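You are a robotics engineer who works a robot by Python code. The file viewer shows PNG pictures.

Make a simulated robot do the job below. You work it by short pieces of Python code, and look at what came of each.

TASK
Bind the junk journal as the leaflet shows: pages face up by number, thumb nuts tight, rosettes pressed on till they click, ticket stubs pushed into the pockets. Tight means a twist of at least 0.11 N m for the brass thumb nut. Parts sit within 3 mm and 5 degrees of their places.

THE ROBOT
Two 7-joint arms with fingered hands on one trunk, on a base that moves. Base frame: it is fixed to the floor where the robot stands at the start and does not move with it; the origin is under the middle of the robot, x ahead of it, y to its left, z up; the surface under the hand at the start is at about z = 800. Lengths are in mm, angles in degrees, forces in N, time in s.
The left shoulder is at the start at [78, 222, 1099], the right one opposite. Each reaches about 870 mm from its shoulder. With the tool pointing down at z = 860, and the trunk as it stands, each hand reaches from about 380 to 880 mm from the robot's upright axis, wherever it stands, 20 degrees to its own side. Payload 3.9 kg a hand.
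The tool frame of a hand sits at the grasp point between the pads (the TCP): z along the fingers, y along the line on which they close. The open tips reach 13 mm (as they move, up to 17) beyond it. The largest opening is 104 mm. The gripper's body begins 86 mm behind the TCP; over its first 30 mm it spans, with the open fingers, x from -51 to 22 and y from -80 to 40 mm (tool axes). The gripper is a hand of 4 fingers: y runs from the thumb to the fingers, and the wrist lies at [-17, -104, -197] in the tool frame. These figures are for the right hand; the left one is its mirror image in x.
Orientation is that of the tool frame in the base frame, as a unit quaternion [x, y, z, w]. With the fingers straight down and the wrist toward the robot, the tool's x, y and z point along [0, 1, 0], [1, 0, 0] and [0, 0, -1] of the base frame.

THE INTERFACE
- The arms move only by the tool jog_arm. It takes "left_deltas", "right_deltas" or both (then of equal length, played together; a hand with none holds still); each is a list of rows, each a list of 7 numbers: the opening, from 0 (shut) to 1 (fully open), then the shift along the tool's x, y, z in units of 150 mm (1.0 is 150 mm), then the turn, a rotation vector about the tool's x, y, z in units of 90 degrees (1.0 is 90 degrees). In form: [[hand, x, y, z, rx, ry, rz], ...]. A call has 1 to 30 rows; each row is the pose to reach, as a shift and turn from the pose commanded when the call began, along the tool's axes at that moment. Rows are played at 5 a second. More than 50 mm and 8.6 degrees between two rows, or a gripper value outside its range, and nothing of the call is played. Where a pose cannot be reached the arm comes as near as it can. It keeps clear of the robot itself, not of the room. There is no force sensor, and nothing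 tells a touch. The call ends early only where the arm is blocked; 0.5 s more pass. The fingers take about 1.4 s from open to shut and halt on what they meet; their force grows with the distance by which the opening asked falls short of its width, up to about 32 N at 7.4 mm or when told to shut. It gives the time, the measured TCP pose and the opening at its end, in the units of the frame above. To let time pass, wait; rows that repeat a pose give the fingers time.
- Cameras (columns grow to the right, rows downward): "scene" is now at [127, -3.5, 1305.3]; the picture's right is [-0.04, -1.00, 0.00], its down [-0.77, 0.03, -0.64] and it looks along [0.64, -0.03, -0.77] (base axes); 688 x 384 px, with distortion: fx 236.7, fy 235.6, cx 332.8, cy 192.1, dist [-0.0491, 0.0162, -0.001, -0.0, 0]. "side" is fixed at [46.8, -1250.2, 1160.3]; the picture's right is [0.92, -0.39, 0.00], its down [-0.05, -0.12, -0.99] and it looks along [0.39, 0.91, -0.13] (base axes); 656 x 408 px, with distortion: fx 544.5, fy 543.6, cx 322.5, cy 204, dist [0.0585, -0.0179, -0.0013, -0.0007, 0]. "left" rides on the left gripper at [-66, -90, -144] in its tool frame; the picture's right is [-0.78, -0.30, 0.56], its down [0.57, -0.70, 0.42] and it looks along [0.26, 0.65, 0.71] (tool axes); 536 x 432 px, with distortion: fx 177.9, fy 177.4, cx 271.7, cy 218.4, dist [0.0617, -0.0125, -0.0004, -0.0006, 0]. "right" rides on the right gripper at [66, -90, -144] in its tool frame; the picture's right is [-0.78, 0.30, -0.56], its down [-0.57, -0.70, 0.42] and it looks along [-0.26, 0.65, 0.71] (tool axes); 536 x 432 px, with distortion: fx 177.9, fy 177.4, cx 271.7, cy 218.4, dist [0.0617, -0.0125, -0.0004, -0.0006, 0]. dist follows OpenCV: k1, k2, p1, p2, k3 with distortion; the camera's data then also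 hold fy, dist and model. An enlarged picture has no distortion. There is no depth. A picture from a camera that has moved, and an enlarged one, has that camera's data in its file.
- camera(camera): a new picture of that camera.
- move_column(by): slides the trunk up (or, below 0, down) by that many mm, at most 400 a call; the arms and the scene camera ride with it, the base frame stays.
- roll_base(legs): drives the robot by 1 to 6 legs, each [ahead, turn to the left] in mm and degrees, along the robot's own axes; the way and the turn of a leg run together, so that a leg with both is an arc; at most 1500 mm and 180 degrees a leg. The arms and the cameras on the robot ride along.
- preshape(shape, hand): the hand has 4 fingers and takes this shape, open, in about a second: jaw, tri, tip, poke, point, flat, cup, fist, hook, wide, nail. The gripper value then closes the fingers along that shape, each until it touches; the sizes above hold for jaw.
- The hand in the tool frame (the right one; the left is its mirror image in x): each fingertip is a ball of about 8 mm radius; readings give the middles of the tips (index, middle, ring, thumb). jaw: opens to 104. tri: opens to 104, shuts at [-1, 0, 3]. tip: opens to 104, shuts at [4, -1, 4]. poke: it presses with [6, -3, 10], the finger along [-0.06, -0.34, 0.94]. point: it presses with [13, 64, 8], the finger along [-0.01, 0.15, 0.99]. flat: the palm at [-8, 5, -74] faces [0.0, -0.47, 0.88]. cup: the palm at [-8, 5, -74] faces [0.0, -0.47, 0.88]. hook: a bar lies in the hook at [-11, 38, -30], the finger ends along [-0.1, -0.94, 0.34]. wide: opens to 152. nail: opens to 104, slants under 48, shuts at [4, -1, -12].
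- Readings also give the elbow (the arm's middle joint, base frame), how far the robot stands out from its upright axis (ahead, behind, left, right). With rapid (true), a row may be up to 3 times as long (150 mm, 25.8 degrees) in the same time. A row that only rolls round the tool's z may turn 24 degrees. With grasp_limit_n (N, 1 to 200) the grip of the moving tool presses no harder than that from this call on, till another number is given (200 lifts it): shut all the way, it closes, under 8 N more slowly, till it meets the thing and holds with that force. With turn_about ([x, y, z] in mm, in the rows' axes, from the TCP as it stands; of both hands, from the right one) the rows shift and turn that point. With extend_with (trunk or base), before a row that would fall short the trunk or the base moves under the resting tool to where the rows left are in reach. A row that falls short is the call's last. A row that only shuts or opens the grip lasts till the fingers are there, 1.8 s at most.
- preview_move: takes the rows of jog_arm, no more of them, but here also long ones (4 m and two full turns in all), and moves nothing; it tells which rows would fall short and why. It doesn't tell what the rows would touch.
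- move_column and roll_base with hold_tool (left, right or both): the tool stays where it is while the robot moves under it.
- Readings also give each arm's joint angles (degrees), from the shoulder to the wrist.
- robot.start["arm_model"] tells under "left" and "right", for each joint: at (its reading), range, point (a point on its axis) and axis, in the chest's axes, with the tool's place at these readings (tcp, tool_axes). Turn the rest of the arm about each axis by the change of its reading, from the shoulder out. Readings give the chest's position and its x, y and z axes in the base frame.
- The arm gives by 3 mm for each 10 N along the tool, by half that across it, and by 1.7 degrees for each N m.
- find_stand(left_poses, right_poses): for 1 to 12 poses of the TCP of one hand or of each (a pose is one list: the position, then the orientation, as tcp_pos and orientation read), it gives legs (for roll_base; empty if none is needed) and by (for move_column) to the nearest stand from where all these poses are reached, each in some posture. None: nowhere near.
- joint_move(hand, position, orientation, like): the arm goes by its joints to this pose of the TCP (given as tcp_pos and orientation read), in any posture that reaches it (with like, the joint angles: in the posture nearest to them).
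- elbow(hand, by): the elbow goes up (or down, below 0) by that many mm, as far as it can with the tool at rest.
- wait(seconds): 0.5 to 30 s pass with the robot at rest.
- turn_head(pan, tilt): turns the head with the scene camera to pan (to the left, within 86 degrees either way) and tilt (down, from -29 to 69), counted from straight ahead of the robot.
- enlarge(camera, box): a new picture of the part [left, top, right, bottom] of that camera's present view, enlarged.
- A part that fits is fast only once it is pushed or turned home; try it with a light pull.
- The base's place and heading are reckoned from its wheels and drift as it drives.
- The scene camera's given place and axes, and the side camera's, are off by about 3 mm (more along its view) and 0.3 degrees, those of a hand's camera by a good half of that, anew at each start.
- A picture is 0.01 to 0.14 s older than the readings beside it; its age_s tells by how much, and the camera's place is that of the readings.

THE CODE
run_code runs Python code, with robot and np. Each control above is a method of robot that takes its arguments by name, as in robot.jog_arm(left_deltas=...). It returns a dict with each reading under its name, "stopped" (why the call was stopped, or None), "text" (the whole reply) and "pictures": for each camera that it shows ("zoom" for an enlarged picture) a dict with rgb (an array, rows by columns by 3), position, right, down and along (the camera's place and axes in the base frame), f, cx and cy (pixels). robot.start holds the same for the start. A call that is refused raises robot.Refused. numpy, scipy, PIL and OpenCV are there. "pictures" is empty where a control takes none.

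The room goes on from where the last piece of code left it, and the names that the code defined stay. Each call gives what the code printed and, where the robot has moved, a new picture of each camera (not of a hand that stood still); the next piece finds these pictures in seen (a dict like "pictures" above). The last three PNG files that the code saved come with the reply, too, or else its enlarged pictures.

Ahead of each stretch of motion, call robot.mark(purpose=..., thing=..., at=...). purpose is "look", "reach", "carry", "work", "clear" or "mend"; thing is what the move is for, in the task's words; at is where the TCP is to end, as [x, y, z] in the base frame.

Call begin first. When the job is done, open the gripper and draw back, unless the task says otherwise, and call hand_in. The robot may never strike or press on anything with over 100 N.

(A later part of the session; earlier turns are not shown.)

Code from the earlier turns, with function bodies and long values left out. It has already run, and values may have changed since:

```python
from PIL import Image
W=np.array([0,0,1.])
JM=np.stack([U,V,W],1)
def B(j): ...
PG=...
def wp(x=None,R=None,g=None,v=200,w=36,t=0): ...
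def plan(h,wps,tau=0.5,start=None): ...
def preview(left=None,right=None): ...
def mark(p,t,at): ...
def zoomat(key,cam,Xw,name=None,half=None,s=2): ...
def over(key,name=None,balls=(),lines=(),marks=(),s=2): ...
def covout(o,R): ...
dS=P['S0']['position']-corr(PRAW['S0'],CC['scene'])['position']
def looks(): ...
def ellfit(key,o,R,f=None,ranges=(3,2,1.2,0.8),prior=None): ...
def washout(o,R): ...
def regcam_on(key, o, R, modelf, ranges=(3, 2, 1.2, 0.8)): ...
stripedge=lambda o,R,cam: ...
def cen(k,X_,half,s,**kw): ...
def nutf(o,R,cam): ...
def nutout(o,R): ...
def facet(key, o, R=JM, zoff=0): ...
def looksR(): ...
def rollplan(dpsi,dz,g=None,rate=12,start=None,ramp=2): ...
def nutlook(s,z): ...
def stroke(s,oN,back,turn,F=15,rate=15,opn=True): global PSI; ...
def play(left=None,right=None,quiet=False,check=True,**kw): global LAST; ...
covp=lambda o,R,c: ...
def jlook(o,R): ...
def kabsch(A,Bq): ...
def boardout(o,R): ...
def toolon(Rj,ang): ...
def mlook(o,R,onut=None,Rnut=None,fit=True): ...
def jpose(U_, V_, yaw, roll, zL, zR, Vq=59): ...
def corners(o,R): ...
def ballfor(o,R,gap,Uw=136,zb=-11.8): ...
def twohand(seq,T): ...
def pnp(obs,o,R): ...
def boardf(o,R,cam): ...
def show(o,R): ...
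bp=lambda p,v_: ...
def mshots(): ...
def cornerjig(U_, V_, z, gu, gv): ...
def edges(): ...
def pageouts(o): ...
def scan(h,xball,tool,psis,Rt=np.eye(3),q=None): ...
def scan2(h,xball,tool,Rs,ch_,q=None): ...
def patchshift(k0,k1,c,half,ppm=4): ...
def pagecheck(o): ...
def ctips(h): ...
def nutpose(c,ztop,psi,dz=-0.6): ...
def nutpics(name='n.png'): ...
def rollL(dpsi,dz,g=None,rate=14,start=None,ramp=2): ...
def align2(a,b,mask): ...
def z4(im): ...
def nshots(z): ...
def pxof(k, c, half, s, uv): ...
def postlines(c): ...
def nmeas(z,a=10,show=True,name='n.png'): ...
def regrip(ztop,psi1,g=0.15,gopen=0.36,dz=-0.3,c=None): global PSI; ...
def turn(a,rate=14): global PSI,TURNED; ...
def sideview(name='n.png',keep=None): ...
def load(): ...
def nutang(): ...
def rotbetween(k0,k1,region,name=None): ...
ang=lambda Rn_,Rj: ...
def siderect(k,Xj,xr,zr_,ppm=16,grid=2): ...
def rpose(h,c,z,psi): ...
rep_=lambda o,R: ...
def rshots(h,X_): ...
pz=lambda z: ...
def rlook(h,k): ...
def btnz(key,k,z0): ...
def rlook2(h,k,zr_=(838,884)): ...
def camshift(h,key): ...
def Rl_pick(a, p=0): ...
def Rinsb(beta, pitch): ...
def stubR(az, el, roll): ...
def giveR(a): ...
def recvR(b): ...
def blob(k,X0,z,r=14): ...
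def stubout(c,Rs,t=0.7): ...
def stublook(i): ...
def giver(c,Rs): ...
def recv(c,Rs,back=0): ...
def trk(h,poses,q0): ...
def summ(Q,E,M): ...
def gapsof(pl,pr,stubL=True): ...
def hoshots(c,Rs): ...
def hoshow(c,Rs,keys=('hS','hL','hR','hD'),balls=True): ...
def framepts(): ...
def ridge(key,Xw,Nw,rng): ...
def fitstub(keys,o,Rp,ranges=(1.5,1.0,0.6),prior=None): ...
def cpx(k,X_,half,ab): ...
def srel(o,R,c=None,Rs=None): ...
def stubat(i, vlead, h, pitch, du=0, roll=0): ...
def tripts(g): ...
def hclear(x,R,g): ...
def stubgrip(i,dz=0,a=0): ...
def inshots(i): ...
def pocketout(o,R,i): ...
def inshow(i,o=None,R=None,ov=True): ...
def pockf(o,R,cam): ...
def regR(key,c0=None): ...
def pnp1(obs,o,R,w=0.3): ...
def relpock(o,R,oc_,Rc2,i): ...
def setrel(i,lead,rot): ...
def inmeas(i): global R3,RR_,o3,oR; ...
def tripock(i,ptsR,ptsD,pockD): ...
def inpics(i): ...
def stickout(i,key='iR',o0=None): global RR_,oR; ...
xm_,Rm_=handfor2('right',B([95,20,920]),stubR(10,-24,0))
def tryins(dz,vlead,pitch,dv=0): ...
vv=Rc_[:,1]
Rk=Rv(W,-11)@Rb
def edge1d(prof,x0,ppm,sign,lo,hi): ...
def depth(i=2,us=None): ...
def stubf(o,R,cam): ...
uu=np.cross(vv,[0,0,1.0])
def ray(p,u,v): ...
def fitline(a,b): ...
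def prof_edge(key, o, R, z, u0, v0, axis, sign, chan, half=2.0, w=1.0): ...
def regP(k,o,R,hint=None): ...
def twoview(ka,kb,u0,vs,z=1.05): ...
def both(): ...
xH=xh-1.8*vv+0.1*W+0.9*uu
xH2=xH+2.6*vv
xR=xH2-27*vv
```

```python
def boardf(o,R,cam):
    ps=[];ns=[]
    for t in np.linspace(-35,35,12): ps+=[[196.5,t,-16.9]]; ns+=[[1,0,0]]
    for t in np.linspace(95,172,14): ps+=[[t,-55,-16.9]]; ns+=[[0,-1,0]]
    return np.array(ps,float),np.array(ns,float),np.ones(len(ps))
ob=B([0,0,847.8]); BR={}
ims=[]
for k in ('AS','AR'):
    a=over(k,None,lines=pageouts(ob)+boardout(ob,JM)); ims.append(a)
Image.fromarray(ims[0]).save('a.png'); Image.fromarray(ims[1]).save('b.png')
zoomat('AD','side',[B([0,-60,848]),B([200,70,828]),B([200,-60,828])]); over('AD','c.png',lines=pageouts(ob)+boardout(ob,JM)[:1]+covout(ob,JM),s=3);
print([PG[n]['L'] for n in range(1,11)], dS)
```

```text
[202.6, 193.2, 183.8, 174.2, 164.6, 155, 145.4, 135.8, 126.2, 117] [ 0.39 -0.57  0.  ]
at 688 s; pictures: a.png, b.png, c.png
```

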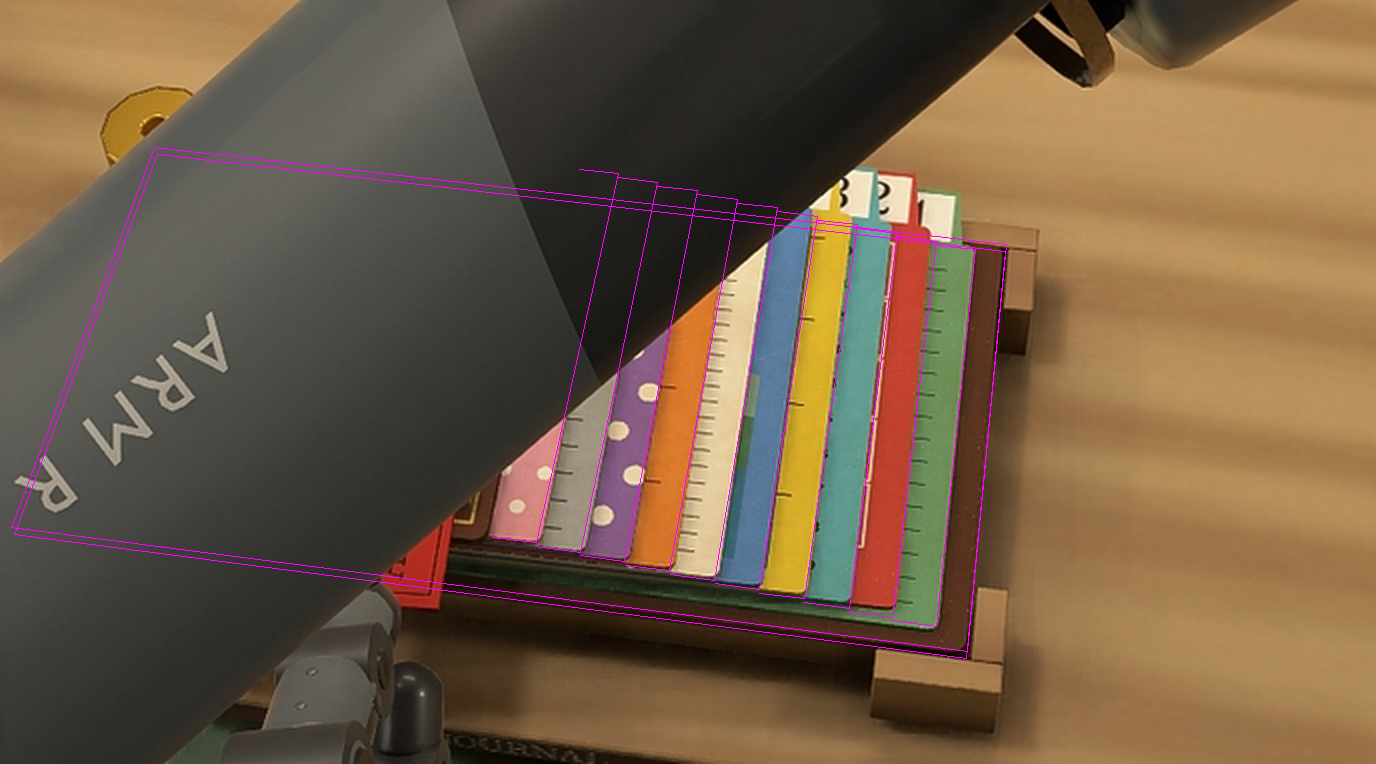

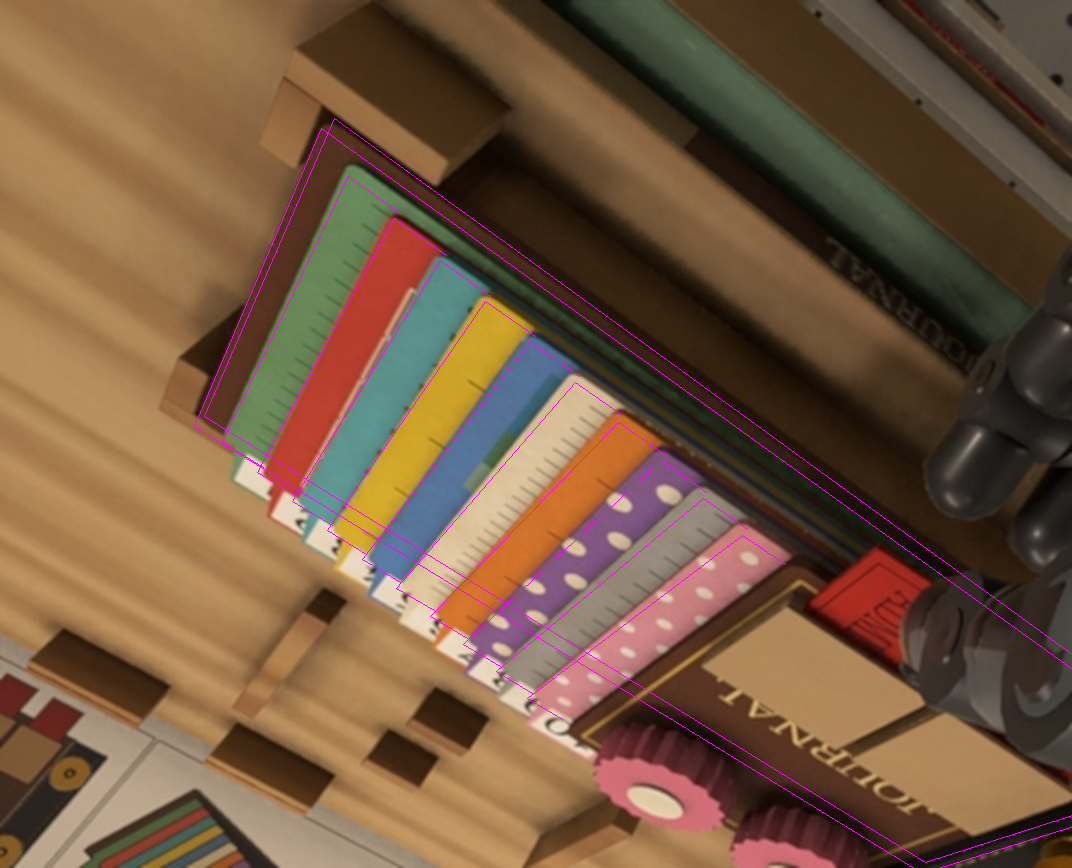

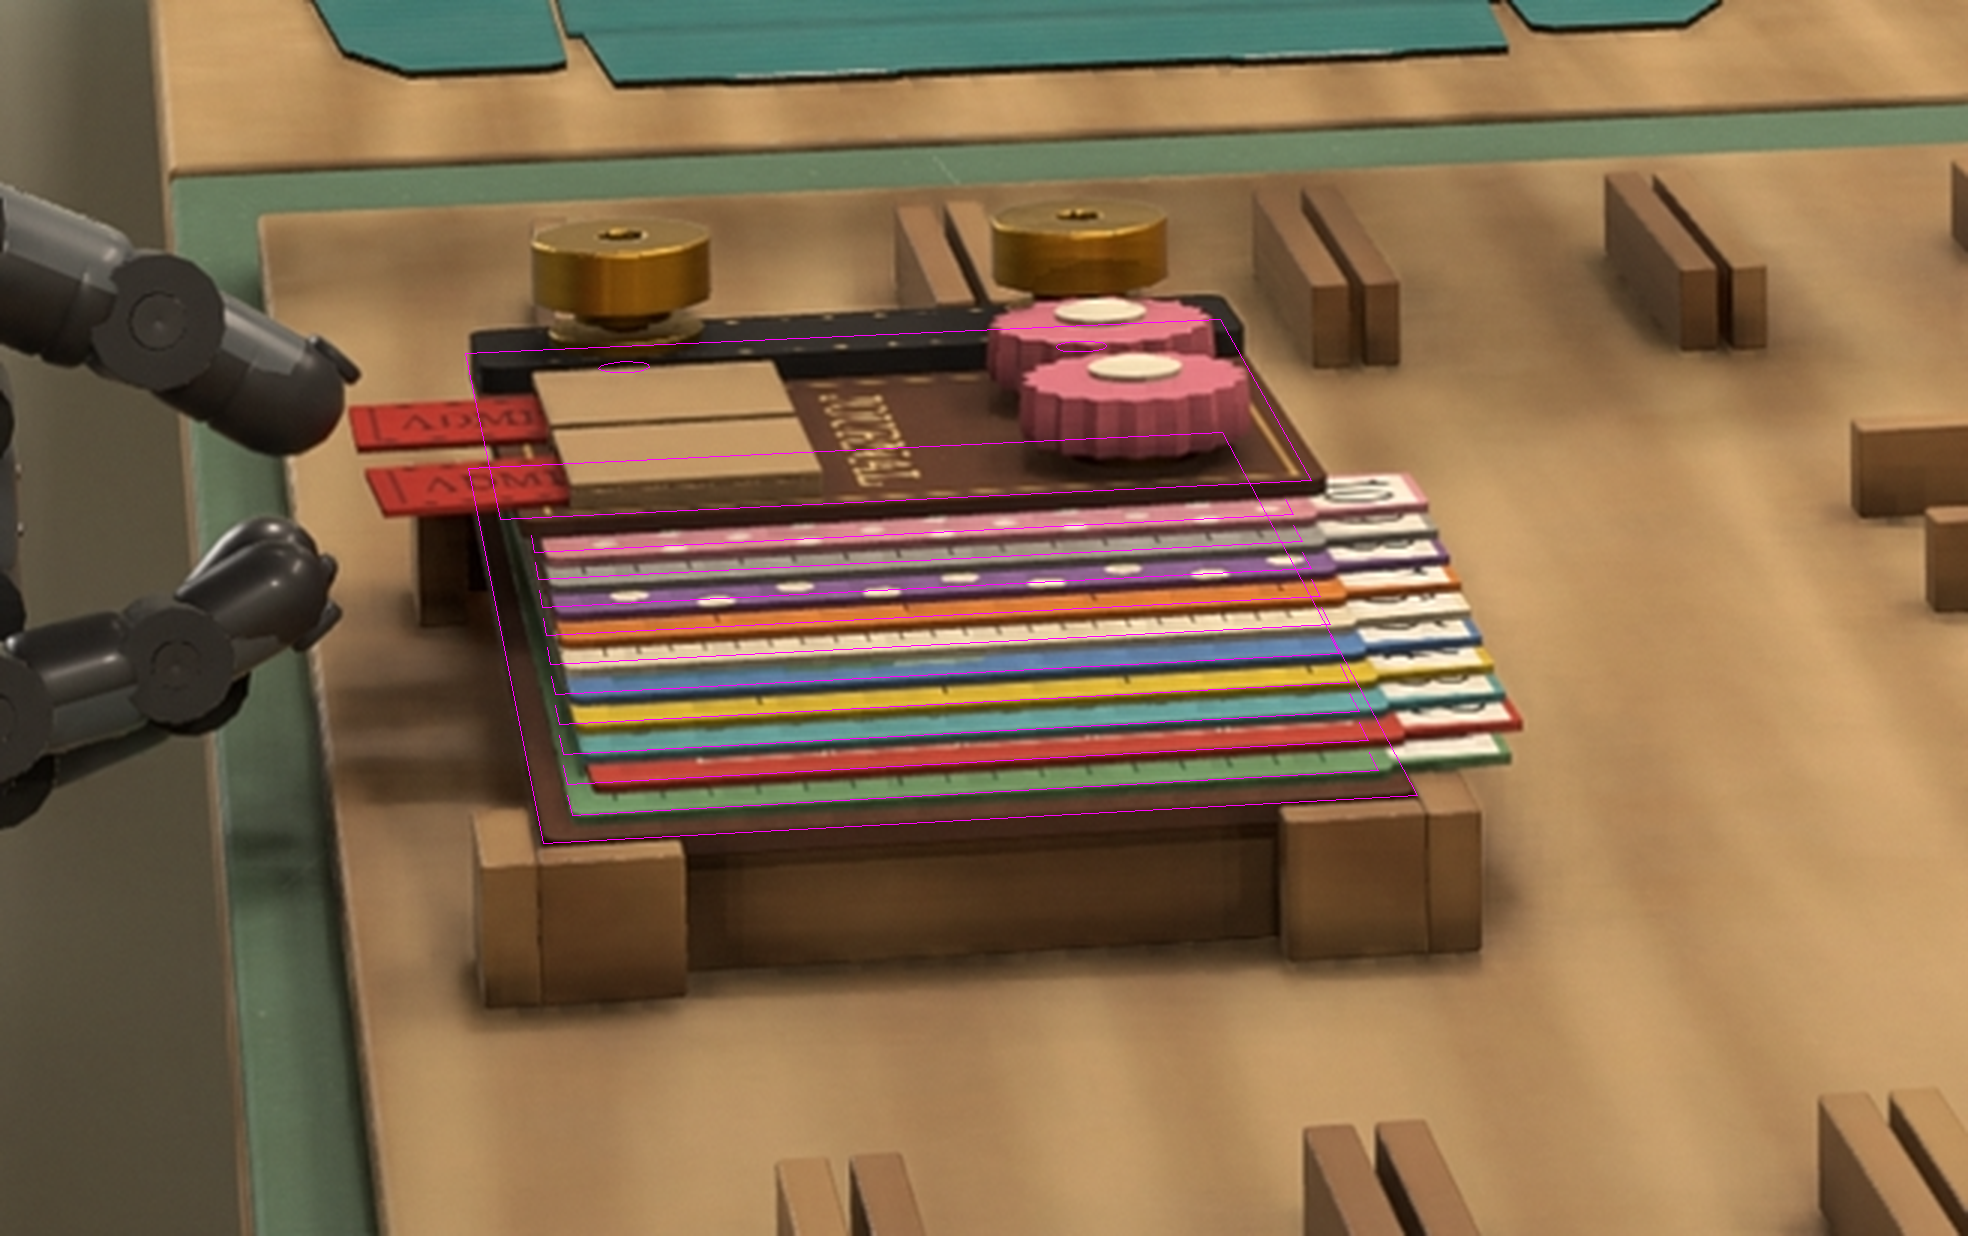

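```python
xT0=xR+13.1*W+4.6*vv
xT1=xR+13.1*W+8.2*vv-2.3*uu
xT2=xR+13.1*W+2.0*vv-2.3*uu
xT3=xR+13.1*W+2.0*vv-39*uu
preview(right=plan('right',[wp(xR+12*W,v=40),wp(xT0,v=20),wp(xT1,v=8),wp(xT2,v=15),wp(xT3,v=60),wp(xT3+6*vv,v=10),wp(xT3-8*vv,v=30)],tau=0.2))
mark('work','second ticket stub',xT1)
play(right=plan('right',[wp(xR+11*W+0.5*vv,v=40),wp(xT0,v=15)],tau=0.25))
inpics(2); depth(2); both()
```

```text
18 rows: every row is in reach
right fingertips at the last pose, as now bent (base frame): [[319.0, 90.0, 848.0], [321.0, 109.0, 847.0], [270.0, 135.0, 875.0], [323.0, 98.0, 874.0]]
right J [ 74.81 -85.97 862.2 ] err [ 0.53 -1.41  0.87] rot [ 0.39 -0.24 -0.22] gap 10.9 q [ 102.   12.  -94.  113. -124.   97.  133.]
t 688.8 chest [-60.3, 0.0, 1103.6] stopped None
[[8.0, 12.8, 3.7], [-11.2, 13.6, 4.1], [-30.1, -7.5, -54.2], [0.4, -14.1, 3.0]]
mouth -47.85 back -13.89 end -73.55  out 25.61
 fit [('wR', 47, 0.05)]
 fit [('wR', 47, 0.05)]
[ -0.13   0.2  846.06] [-0.01  0.    1.37]
 fit [('wL', 68, 0.07)]
 fit [('wL', 68, 0.07)]
[  2.51  -1.76 844.35] [ 0.01 -0.02  1.42]
at 689 s; pictures: scene, right, side, a.png, b.png
```

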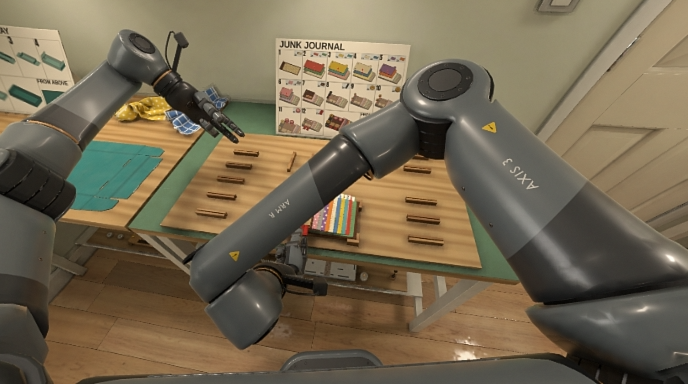

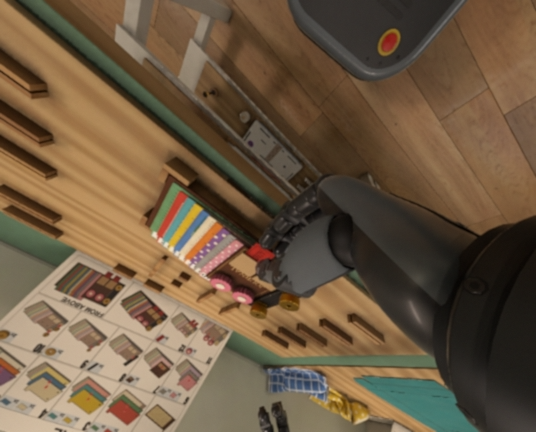

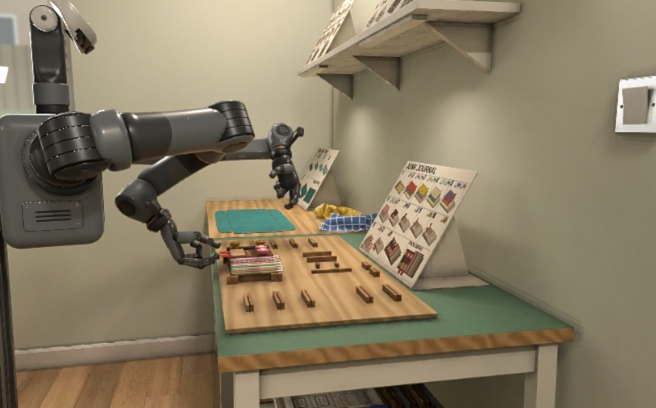

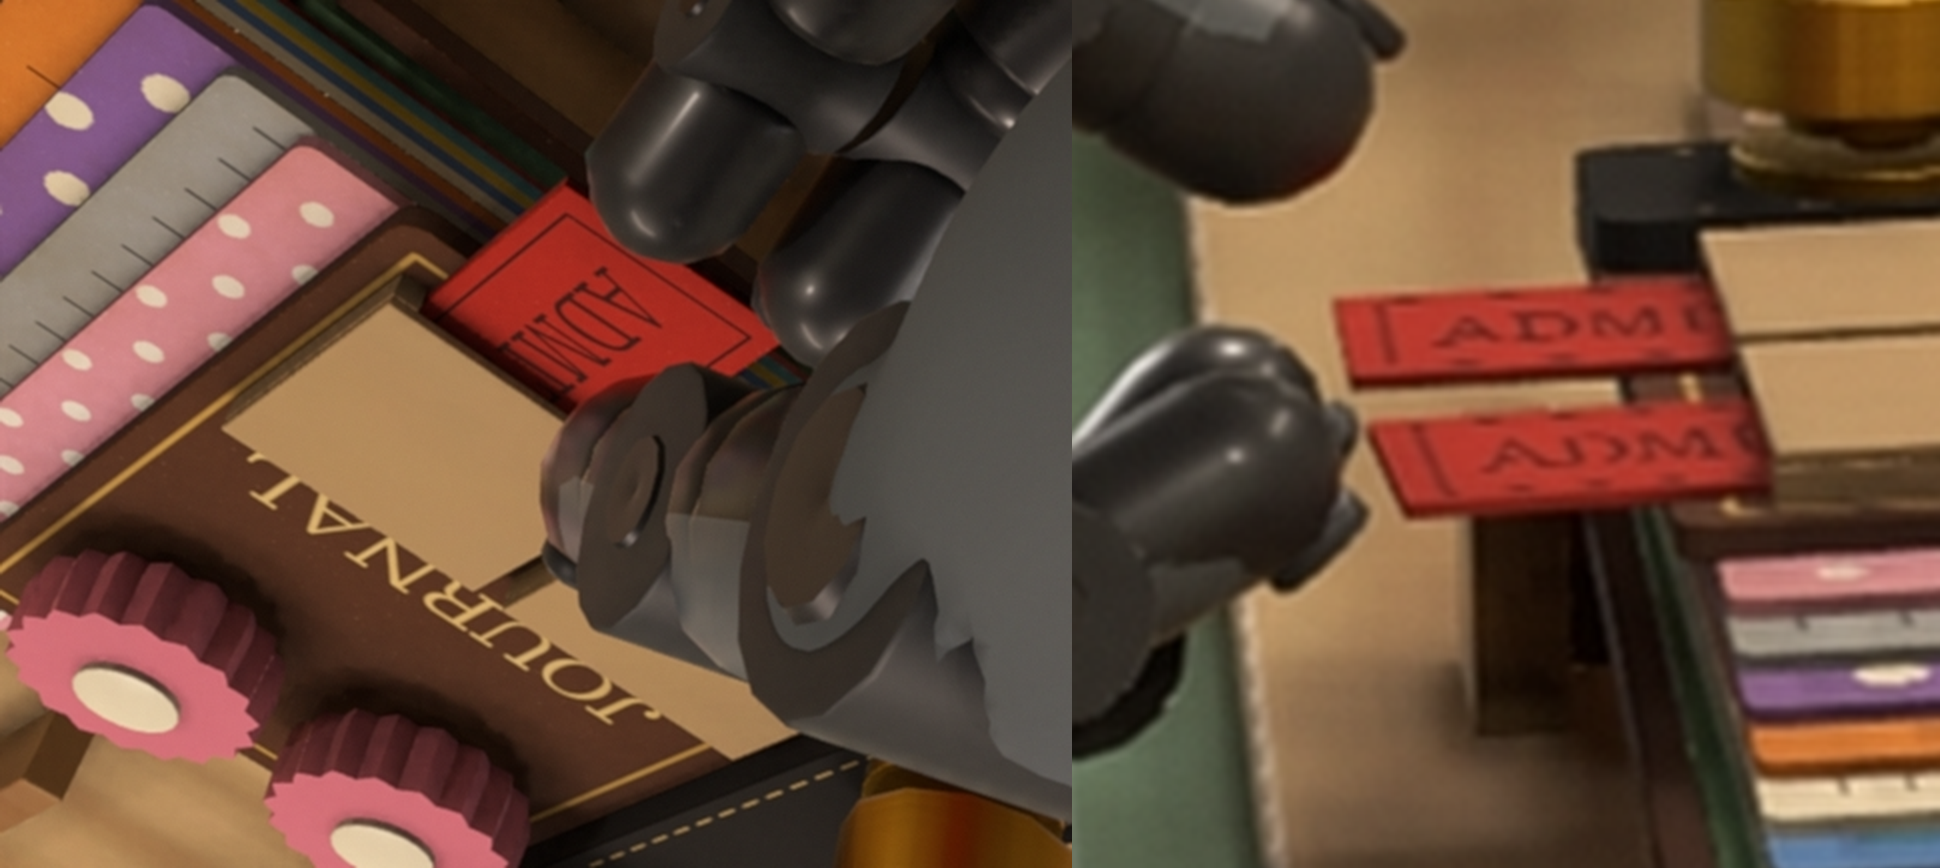

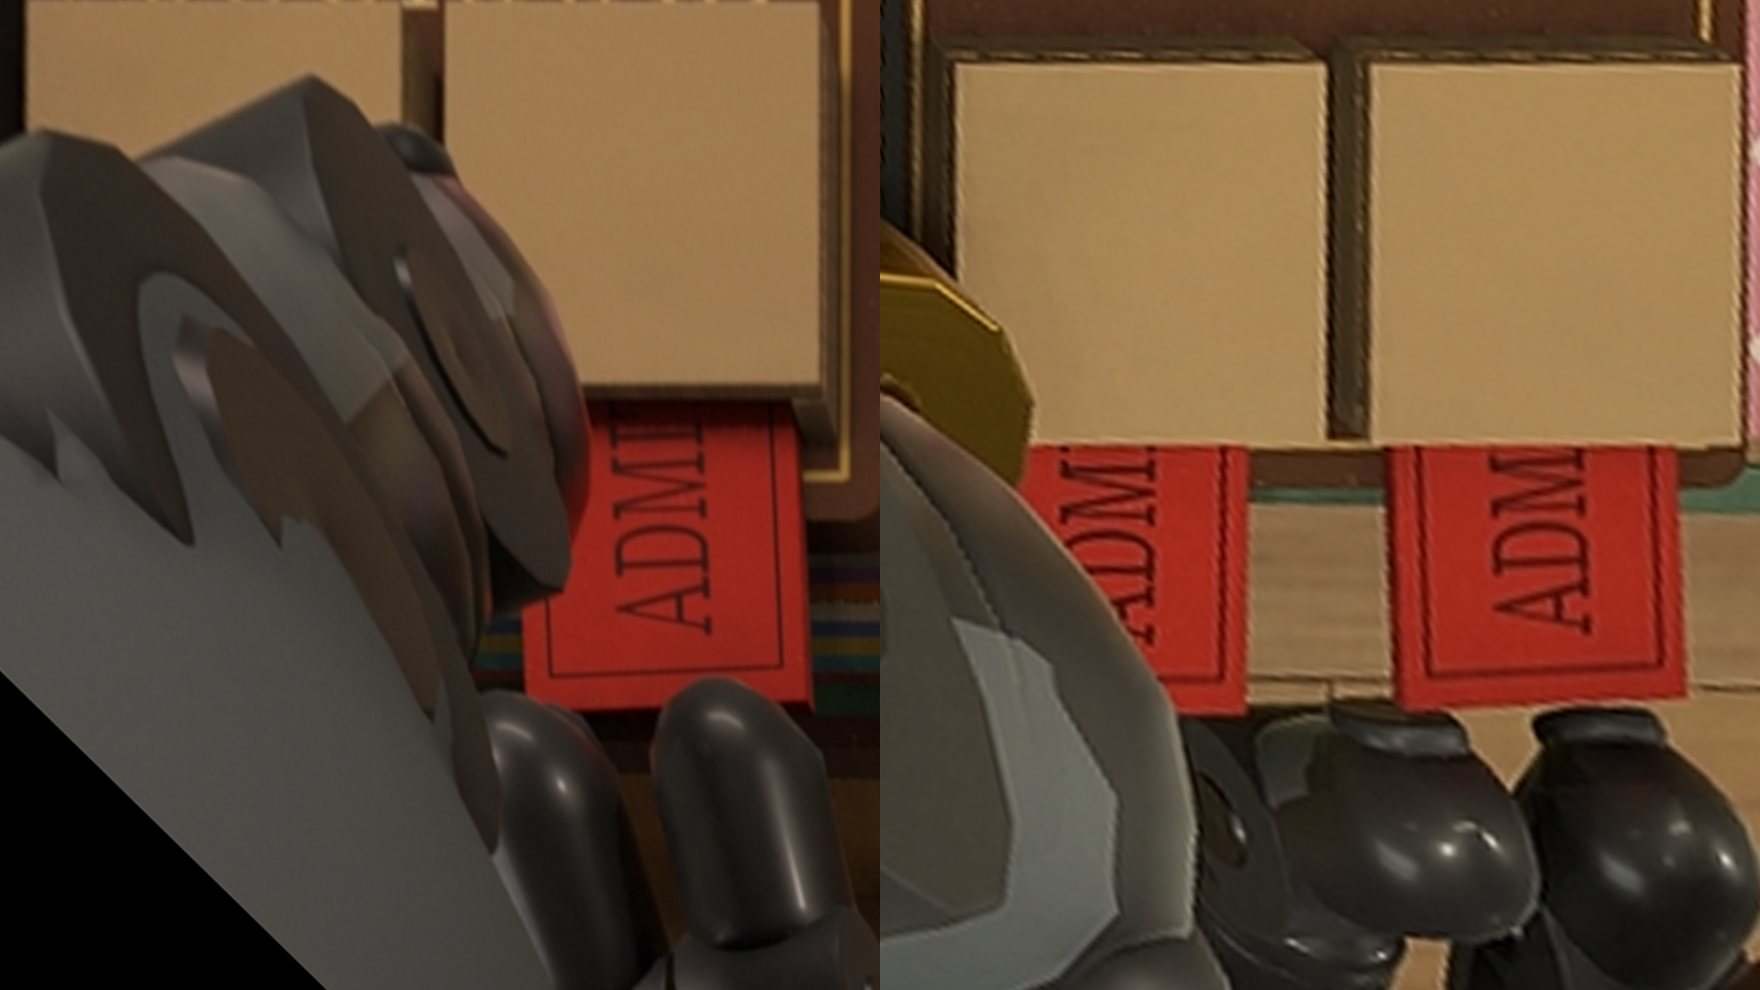

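```python
xT0b=xT0-2.8*W+0.8*vv
xT1=xT0-2.8*W+5.4*vv-2.3*uu
mark('work','second ticket stub',xT1)
play(right=plan('right',[wp(xT0b,v=14),wp(xT0b+2.2*vv,v=8),wp(xT1,v=5)],tau=0.15))
inpics(2); depth(2); both()
```

```text
right J [ 73.47 -80.02 859.2 ] err [ 1.49 -0.85  0.67] rot [ 0.45 -0.27 -0.04] gap 12.3 q [ 101.   12.  -94.  112. -124.   96.  132.]
t 690.4 chest [-60.4, 0.0, 1103.6] stopped None
[[8.0, 12.8, 3.7], [-11.3, 13.3, 3.6], [-30.1, -7.5, -54.2], [0.4, -14.1, 3.0]]
mouth -47.60 back -13.70 end -69.05  out 21.34
 fit [('wR', 44, 0.04)]
 fit [('wR', 44, 0.04)]
[  0.64  -0.43 846.86] [-0.01  0.    1.48]
 fit [('wL', 66, 0.06)]
 fit [('wL', 65, 0.06)]
[  3.23  -3.07 842.63] [ 0.19 -1.08  2.2 ]
at 690 s; pictures: scene, right, side, a.png, b.png
```

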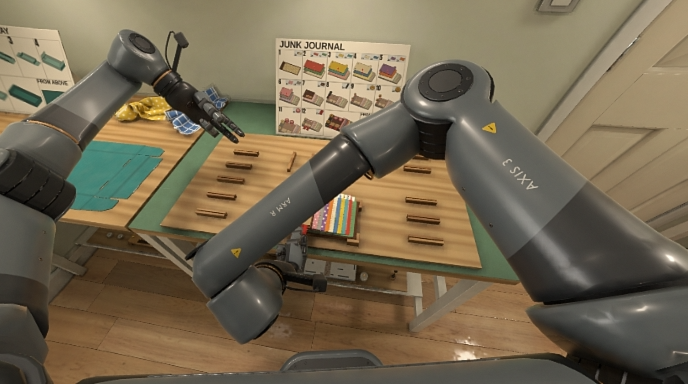

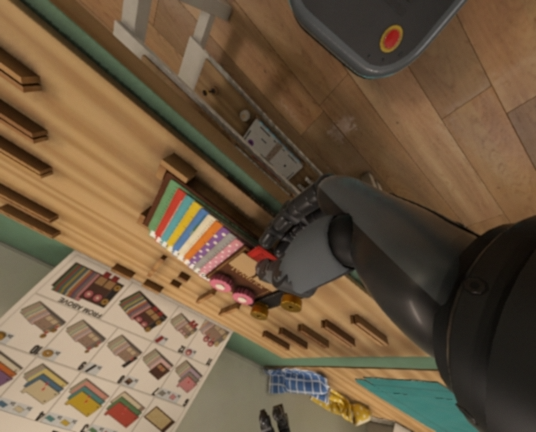

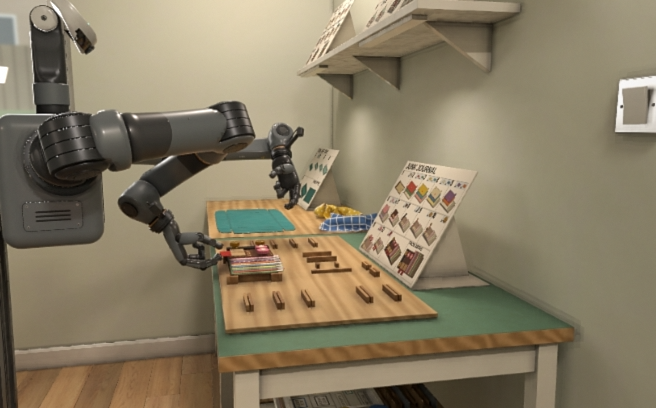

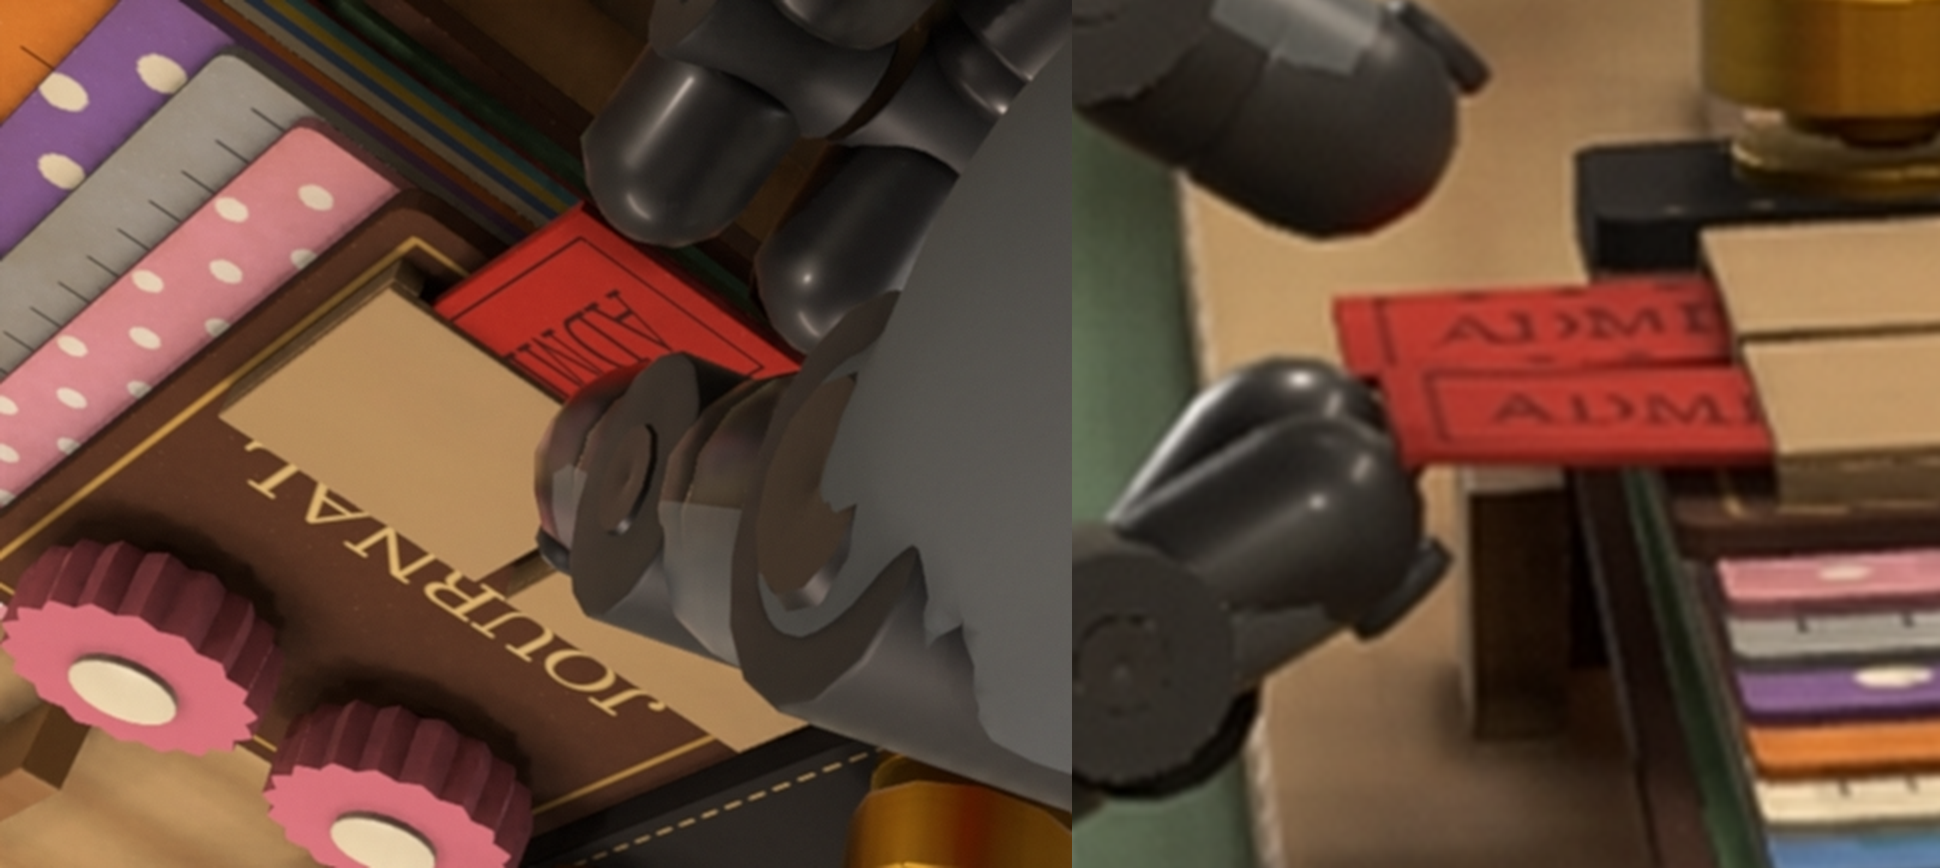

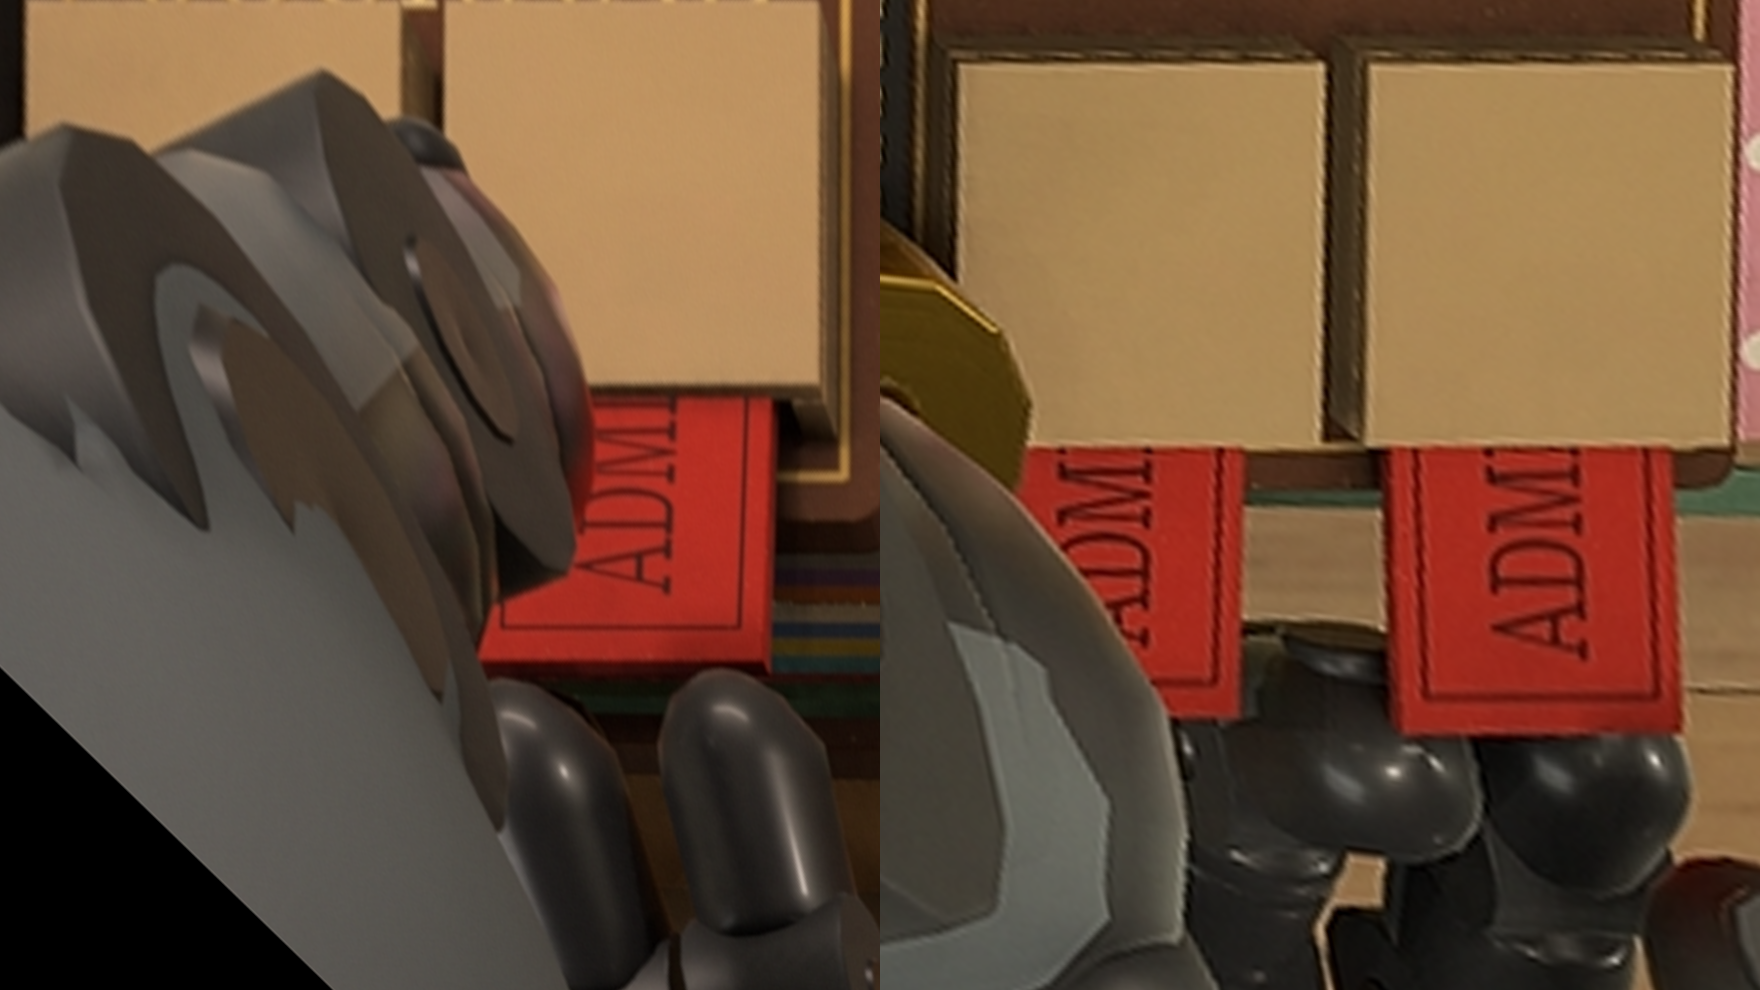

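```python
xU0=xT1-1.3*vv-2.2*W; xU1=xT1-7*vv-2.2*W; xU2=xT1-7*vv-38.0*uu+1.6*W; xU3=xU2+2.2*vv
mark('reach','first ticket stub',xU3)
play(right=plan('right',[wp(xU0,v=7),wp(xU1,v=20),wp(xU2,v=55),wp(xU3,v=10)],tau=0.2))
inpics(1); depth(2); depth(1); both()
```

```text
right J [ 35.51 -83.8  859.5 ] err [ 1.53  0.18 -0.63] rot [ 0.34 -0.29 -0.16] gap 12.3 q [ 101.    6.  -92.  104. -124.   96.  129.]
t 692.7 chest [-60.3, -0.1, 1103.6] stopped None
[[8.0, 12.8, 3.7], [-11.3, 13.3, 3.6], [-30.1, -7.5, -54.2], [0.4, -14.1, 3.0]]
mouth -47.76 back -13.81 end -73.20  out 25.35
mouth -47.60 back -13.60 end -74.24  out 26.57
 fit [('wR', 68, 0.06)]
 fit [('wR', 68, 0.06)]
[  0.45   0.86 846.14] [-0.02  0.01  1.27]
 fit [('wL', 67, 0.09)]
 fit [('wL', 67, 0.08)]
[  2.51  -1.58 844.38] [ 0.01 -0.01  1.41]
at 693 s; pictures: scene, right, side, a.png, b.png
```

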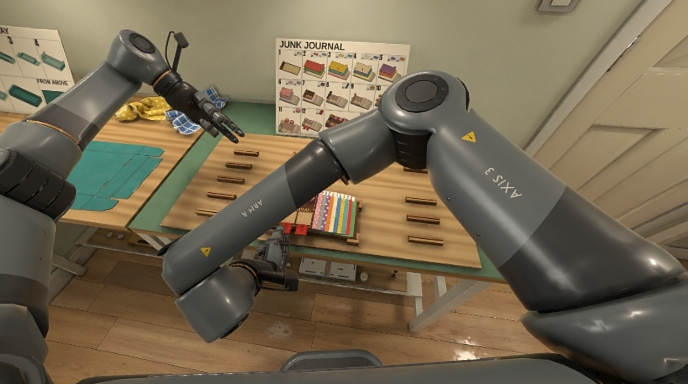

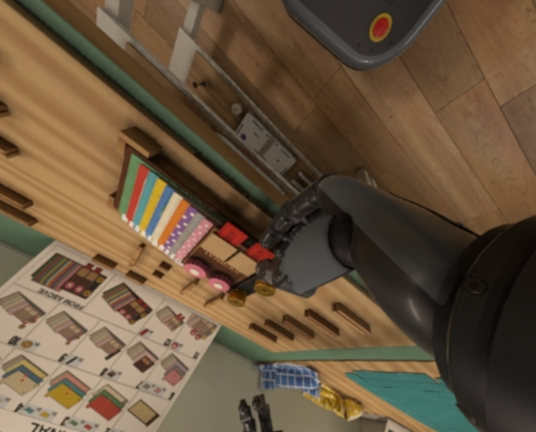

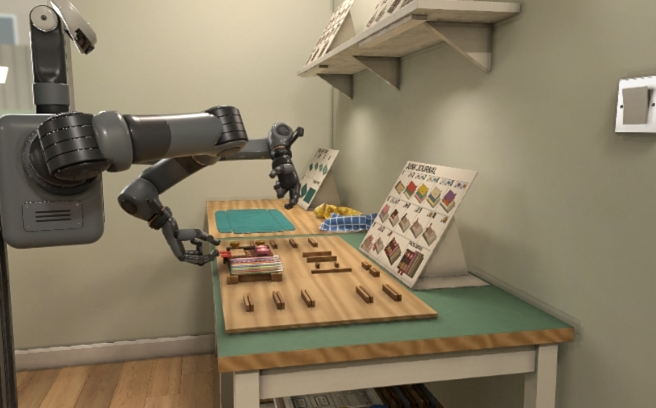

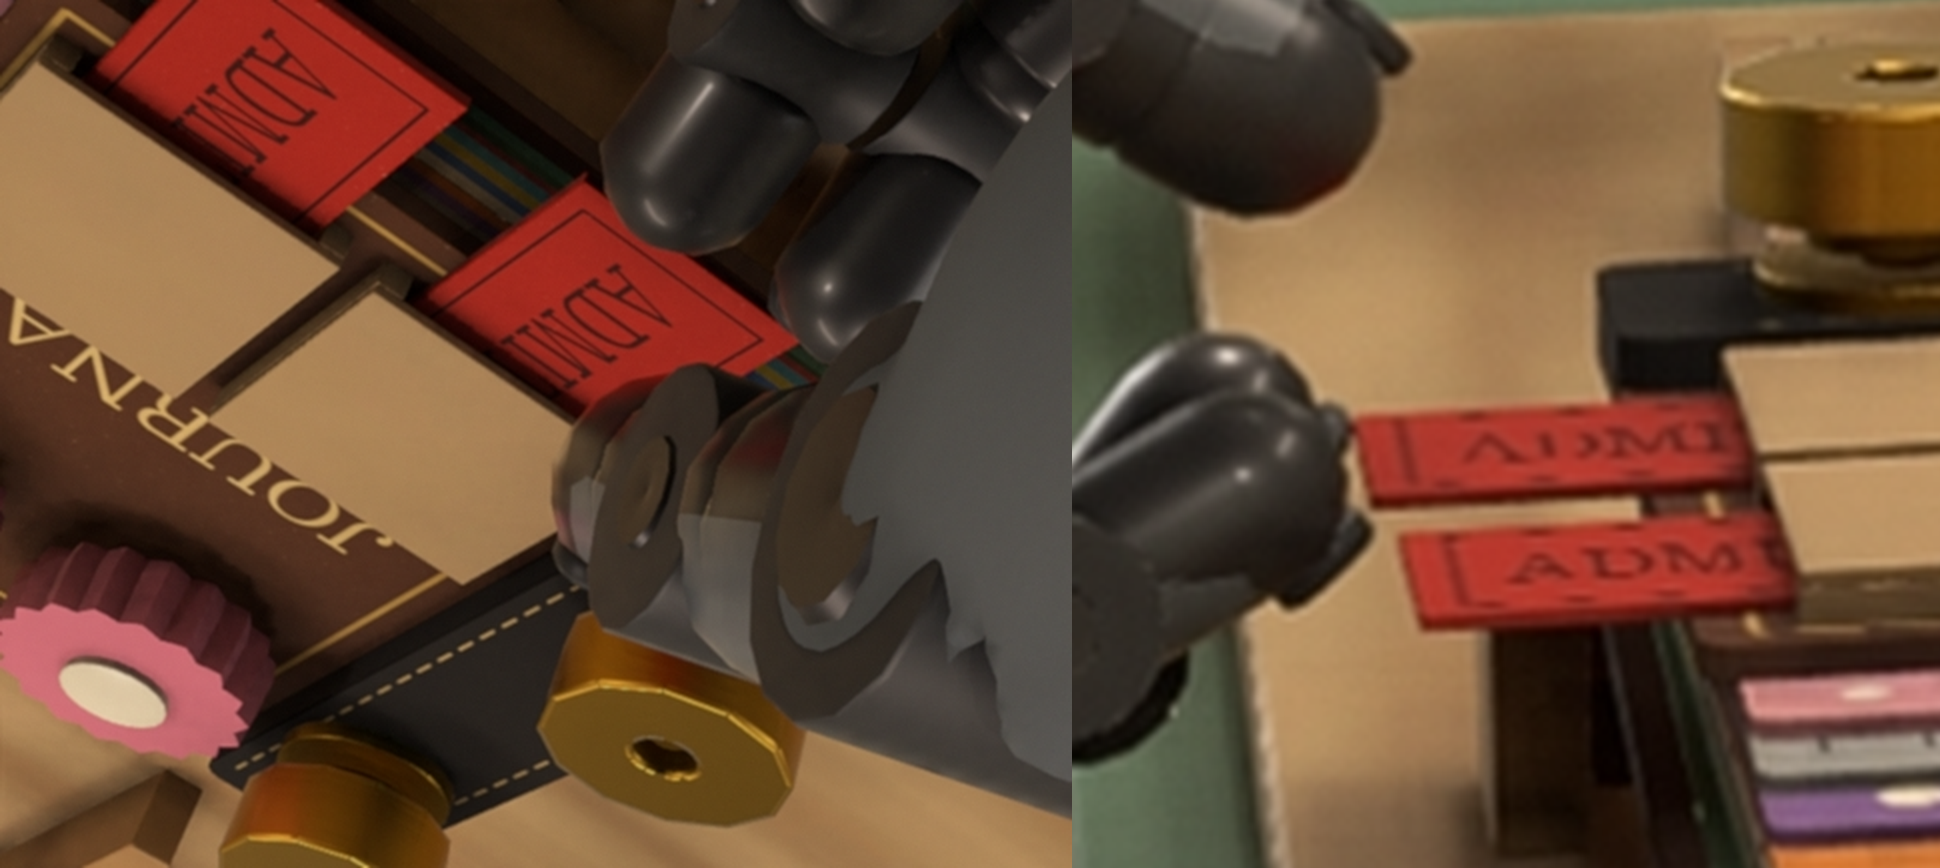

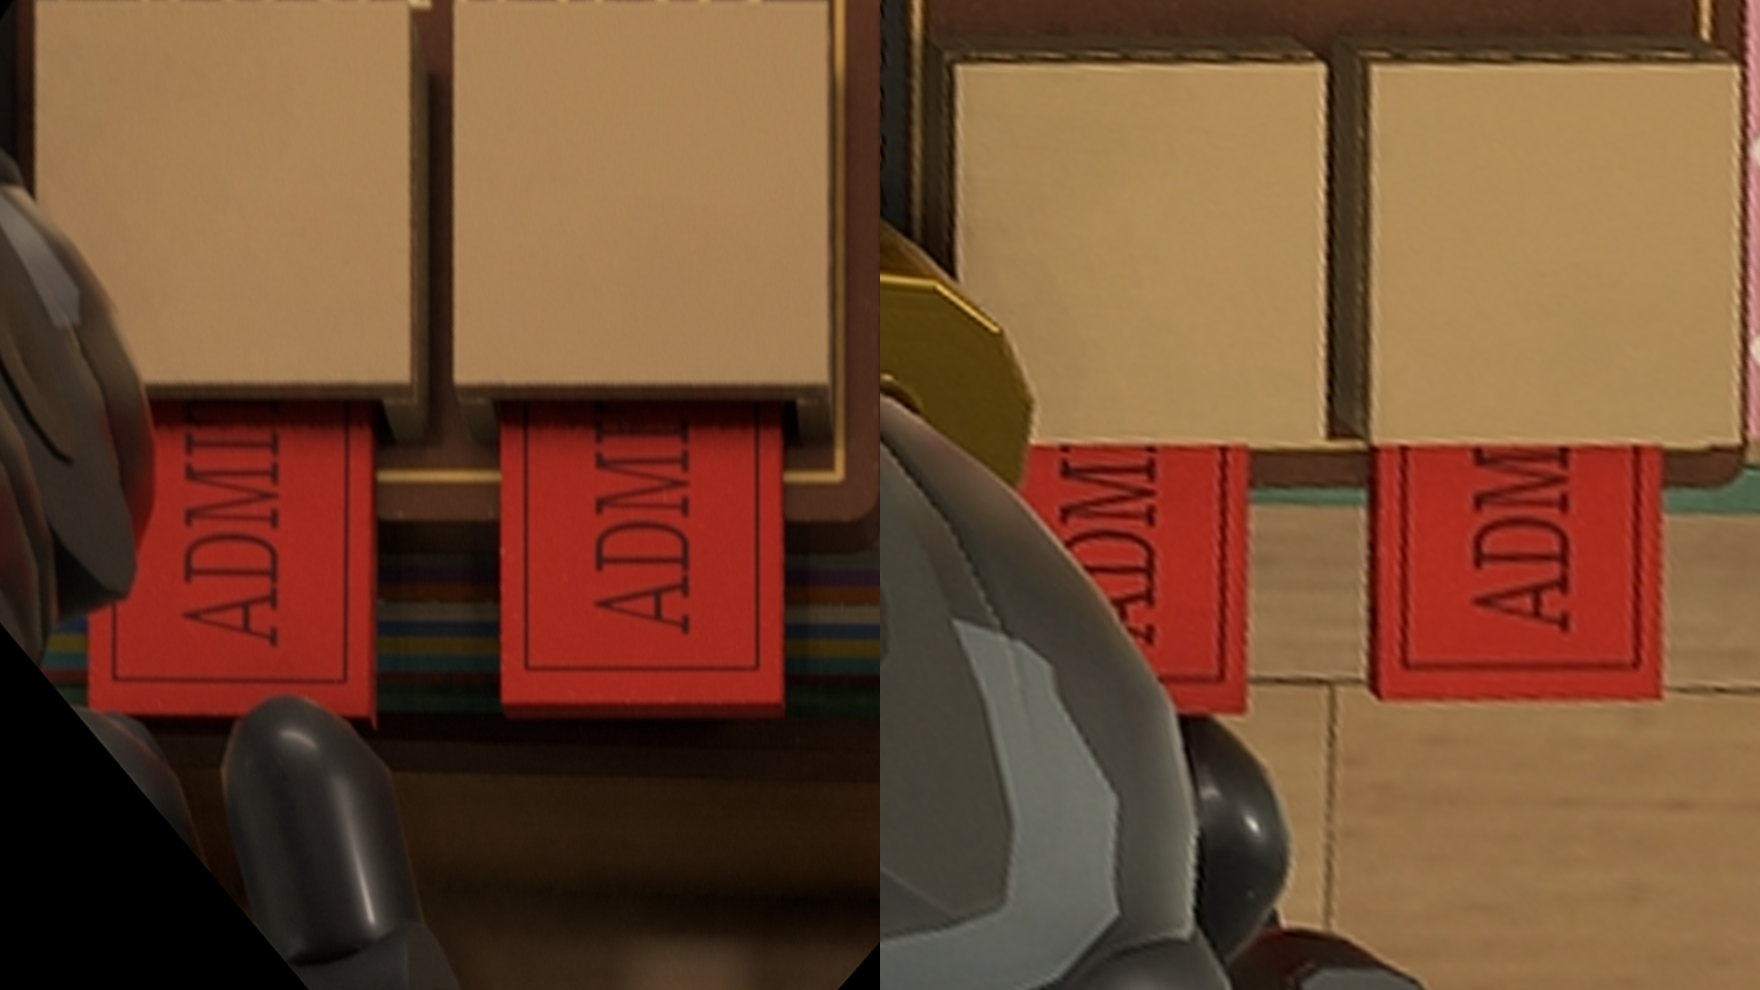

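```python
xU4=xU3+3.4*vv-0.8*W+0.5*uu
mark('work','first ticket stub',xU4)
play(right=plan('right',[wp(xU3+0.8*vv-0.8*W,v=6),wp(xU4,v=5)],tau=0.15))
inpics(1); depth(1); both()
```

```text
right J [ 34.8 -81.7 859.6] err [ 0.32 -1.11  0.27] rot [ 0.44 -0.17 -0.17] gap 11.9 q [ 101.    7.  -93.  104. -124.   96.  129.]
t 694.1 chest [-60.7, 0.1, 1103.6] stopped None
[[8.0, 12.8, 3.7], [-11.1, 11.9, 3.8], [-30.1, -7.5, -54.2], [0.4, -14.1, 3.0]]
mouth -47.46 back -13.48 end -72.34  out 24.80
 fit [('wR', 67, 0.06)]
 fit [('wR', 67, 0.05)]
[  1.26   0.53 846.13] [-0.02  0.    1.4 ]
 fit [('wL', 68, 0.08)]
 fit [('wL', 68, 0.08)]
[  2.2   -1.23 844.7 ] [ 0.01 -0.01  1.51]
at 694 s; pictures: scene, right, side, a.png, b.png
```

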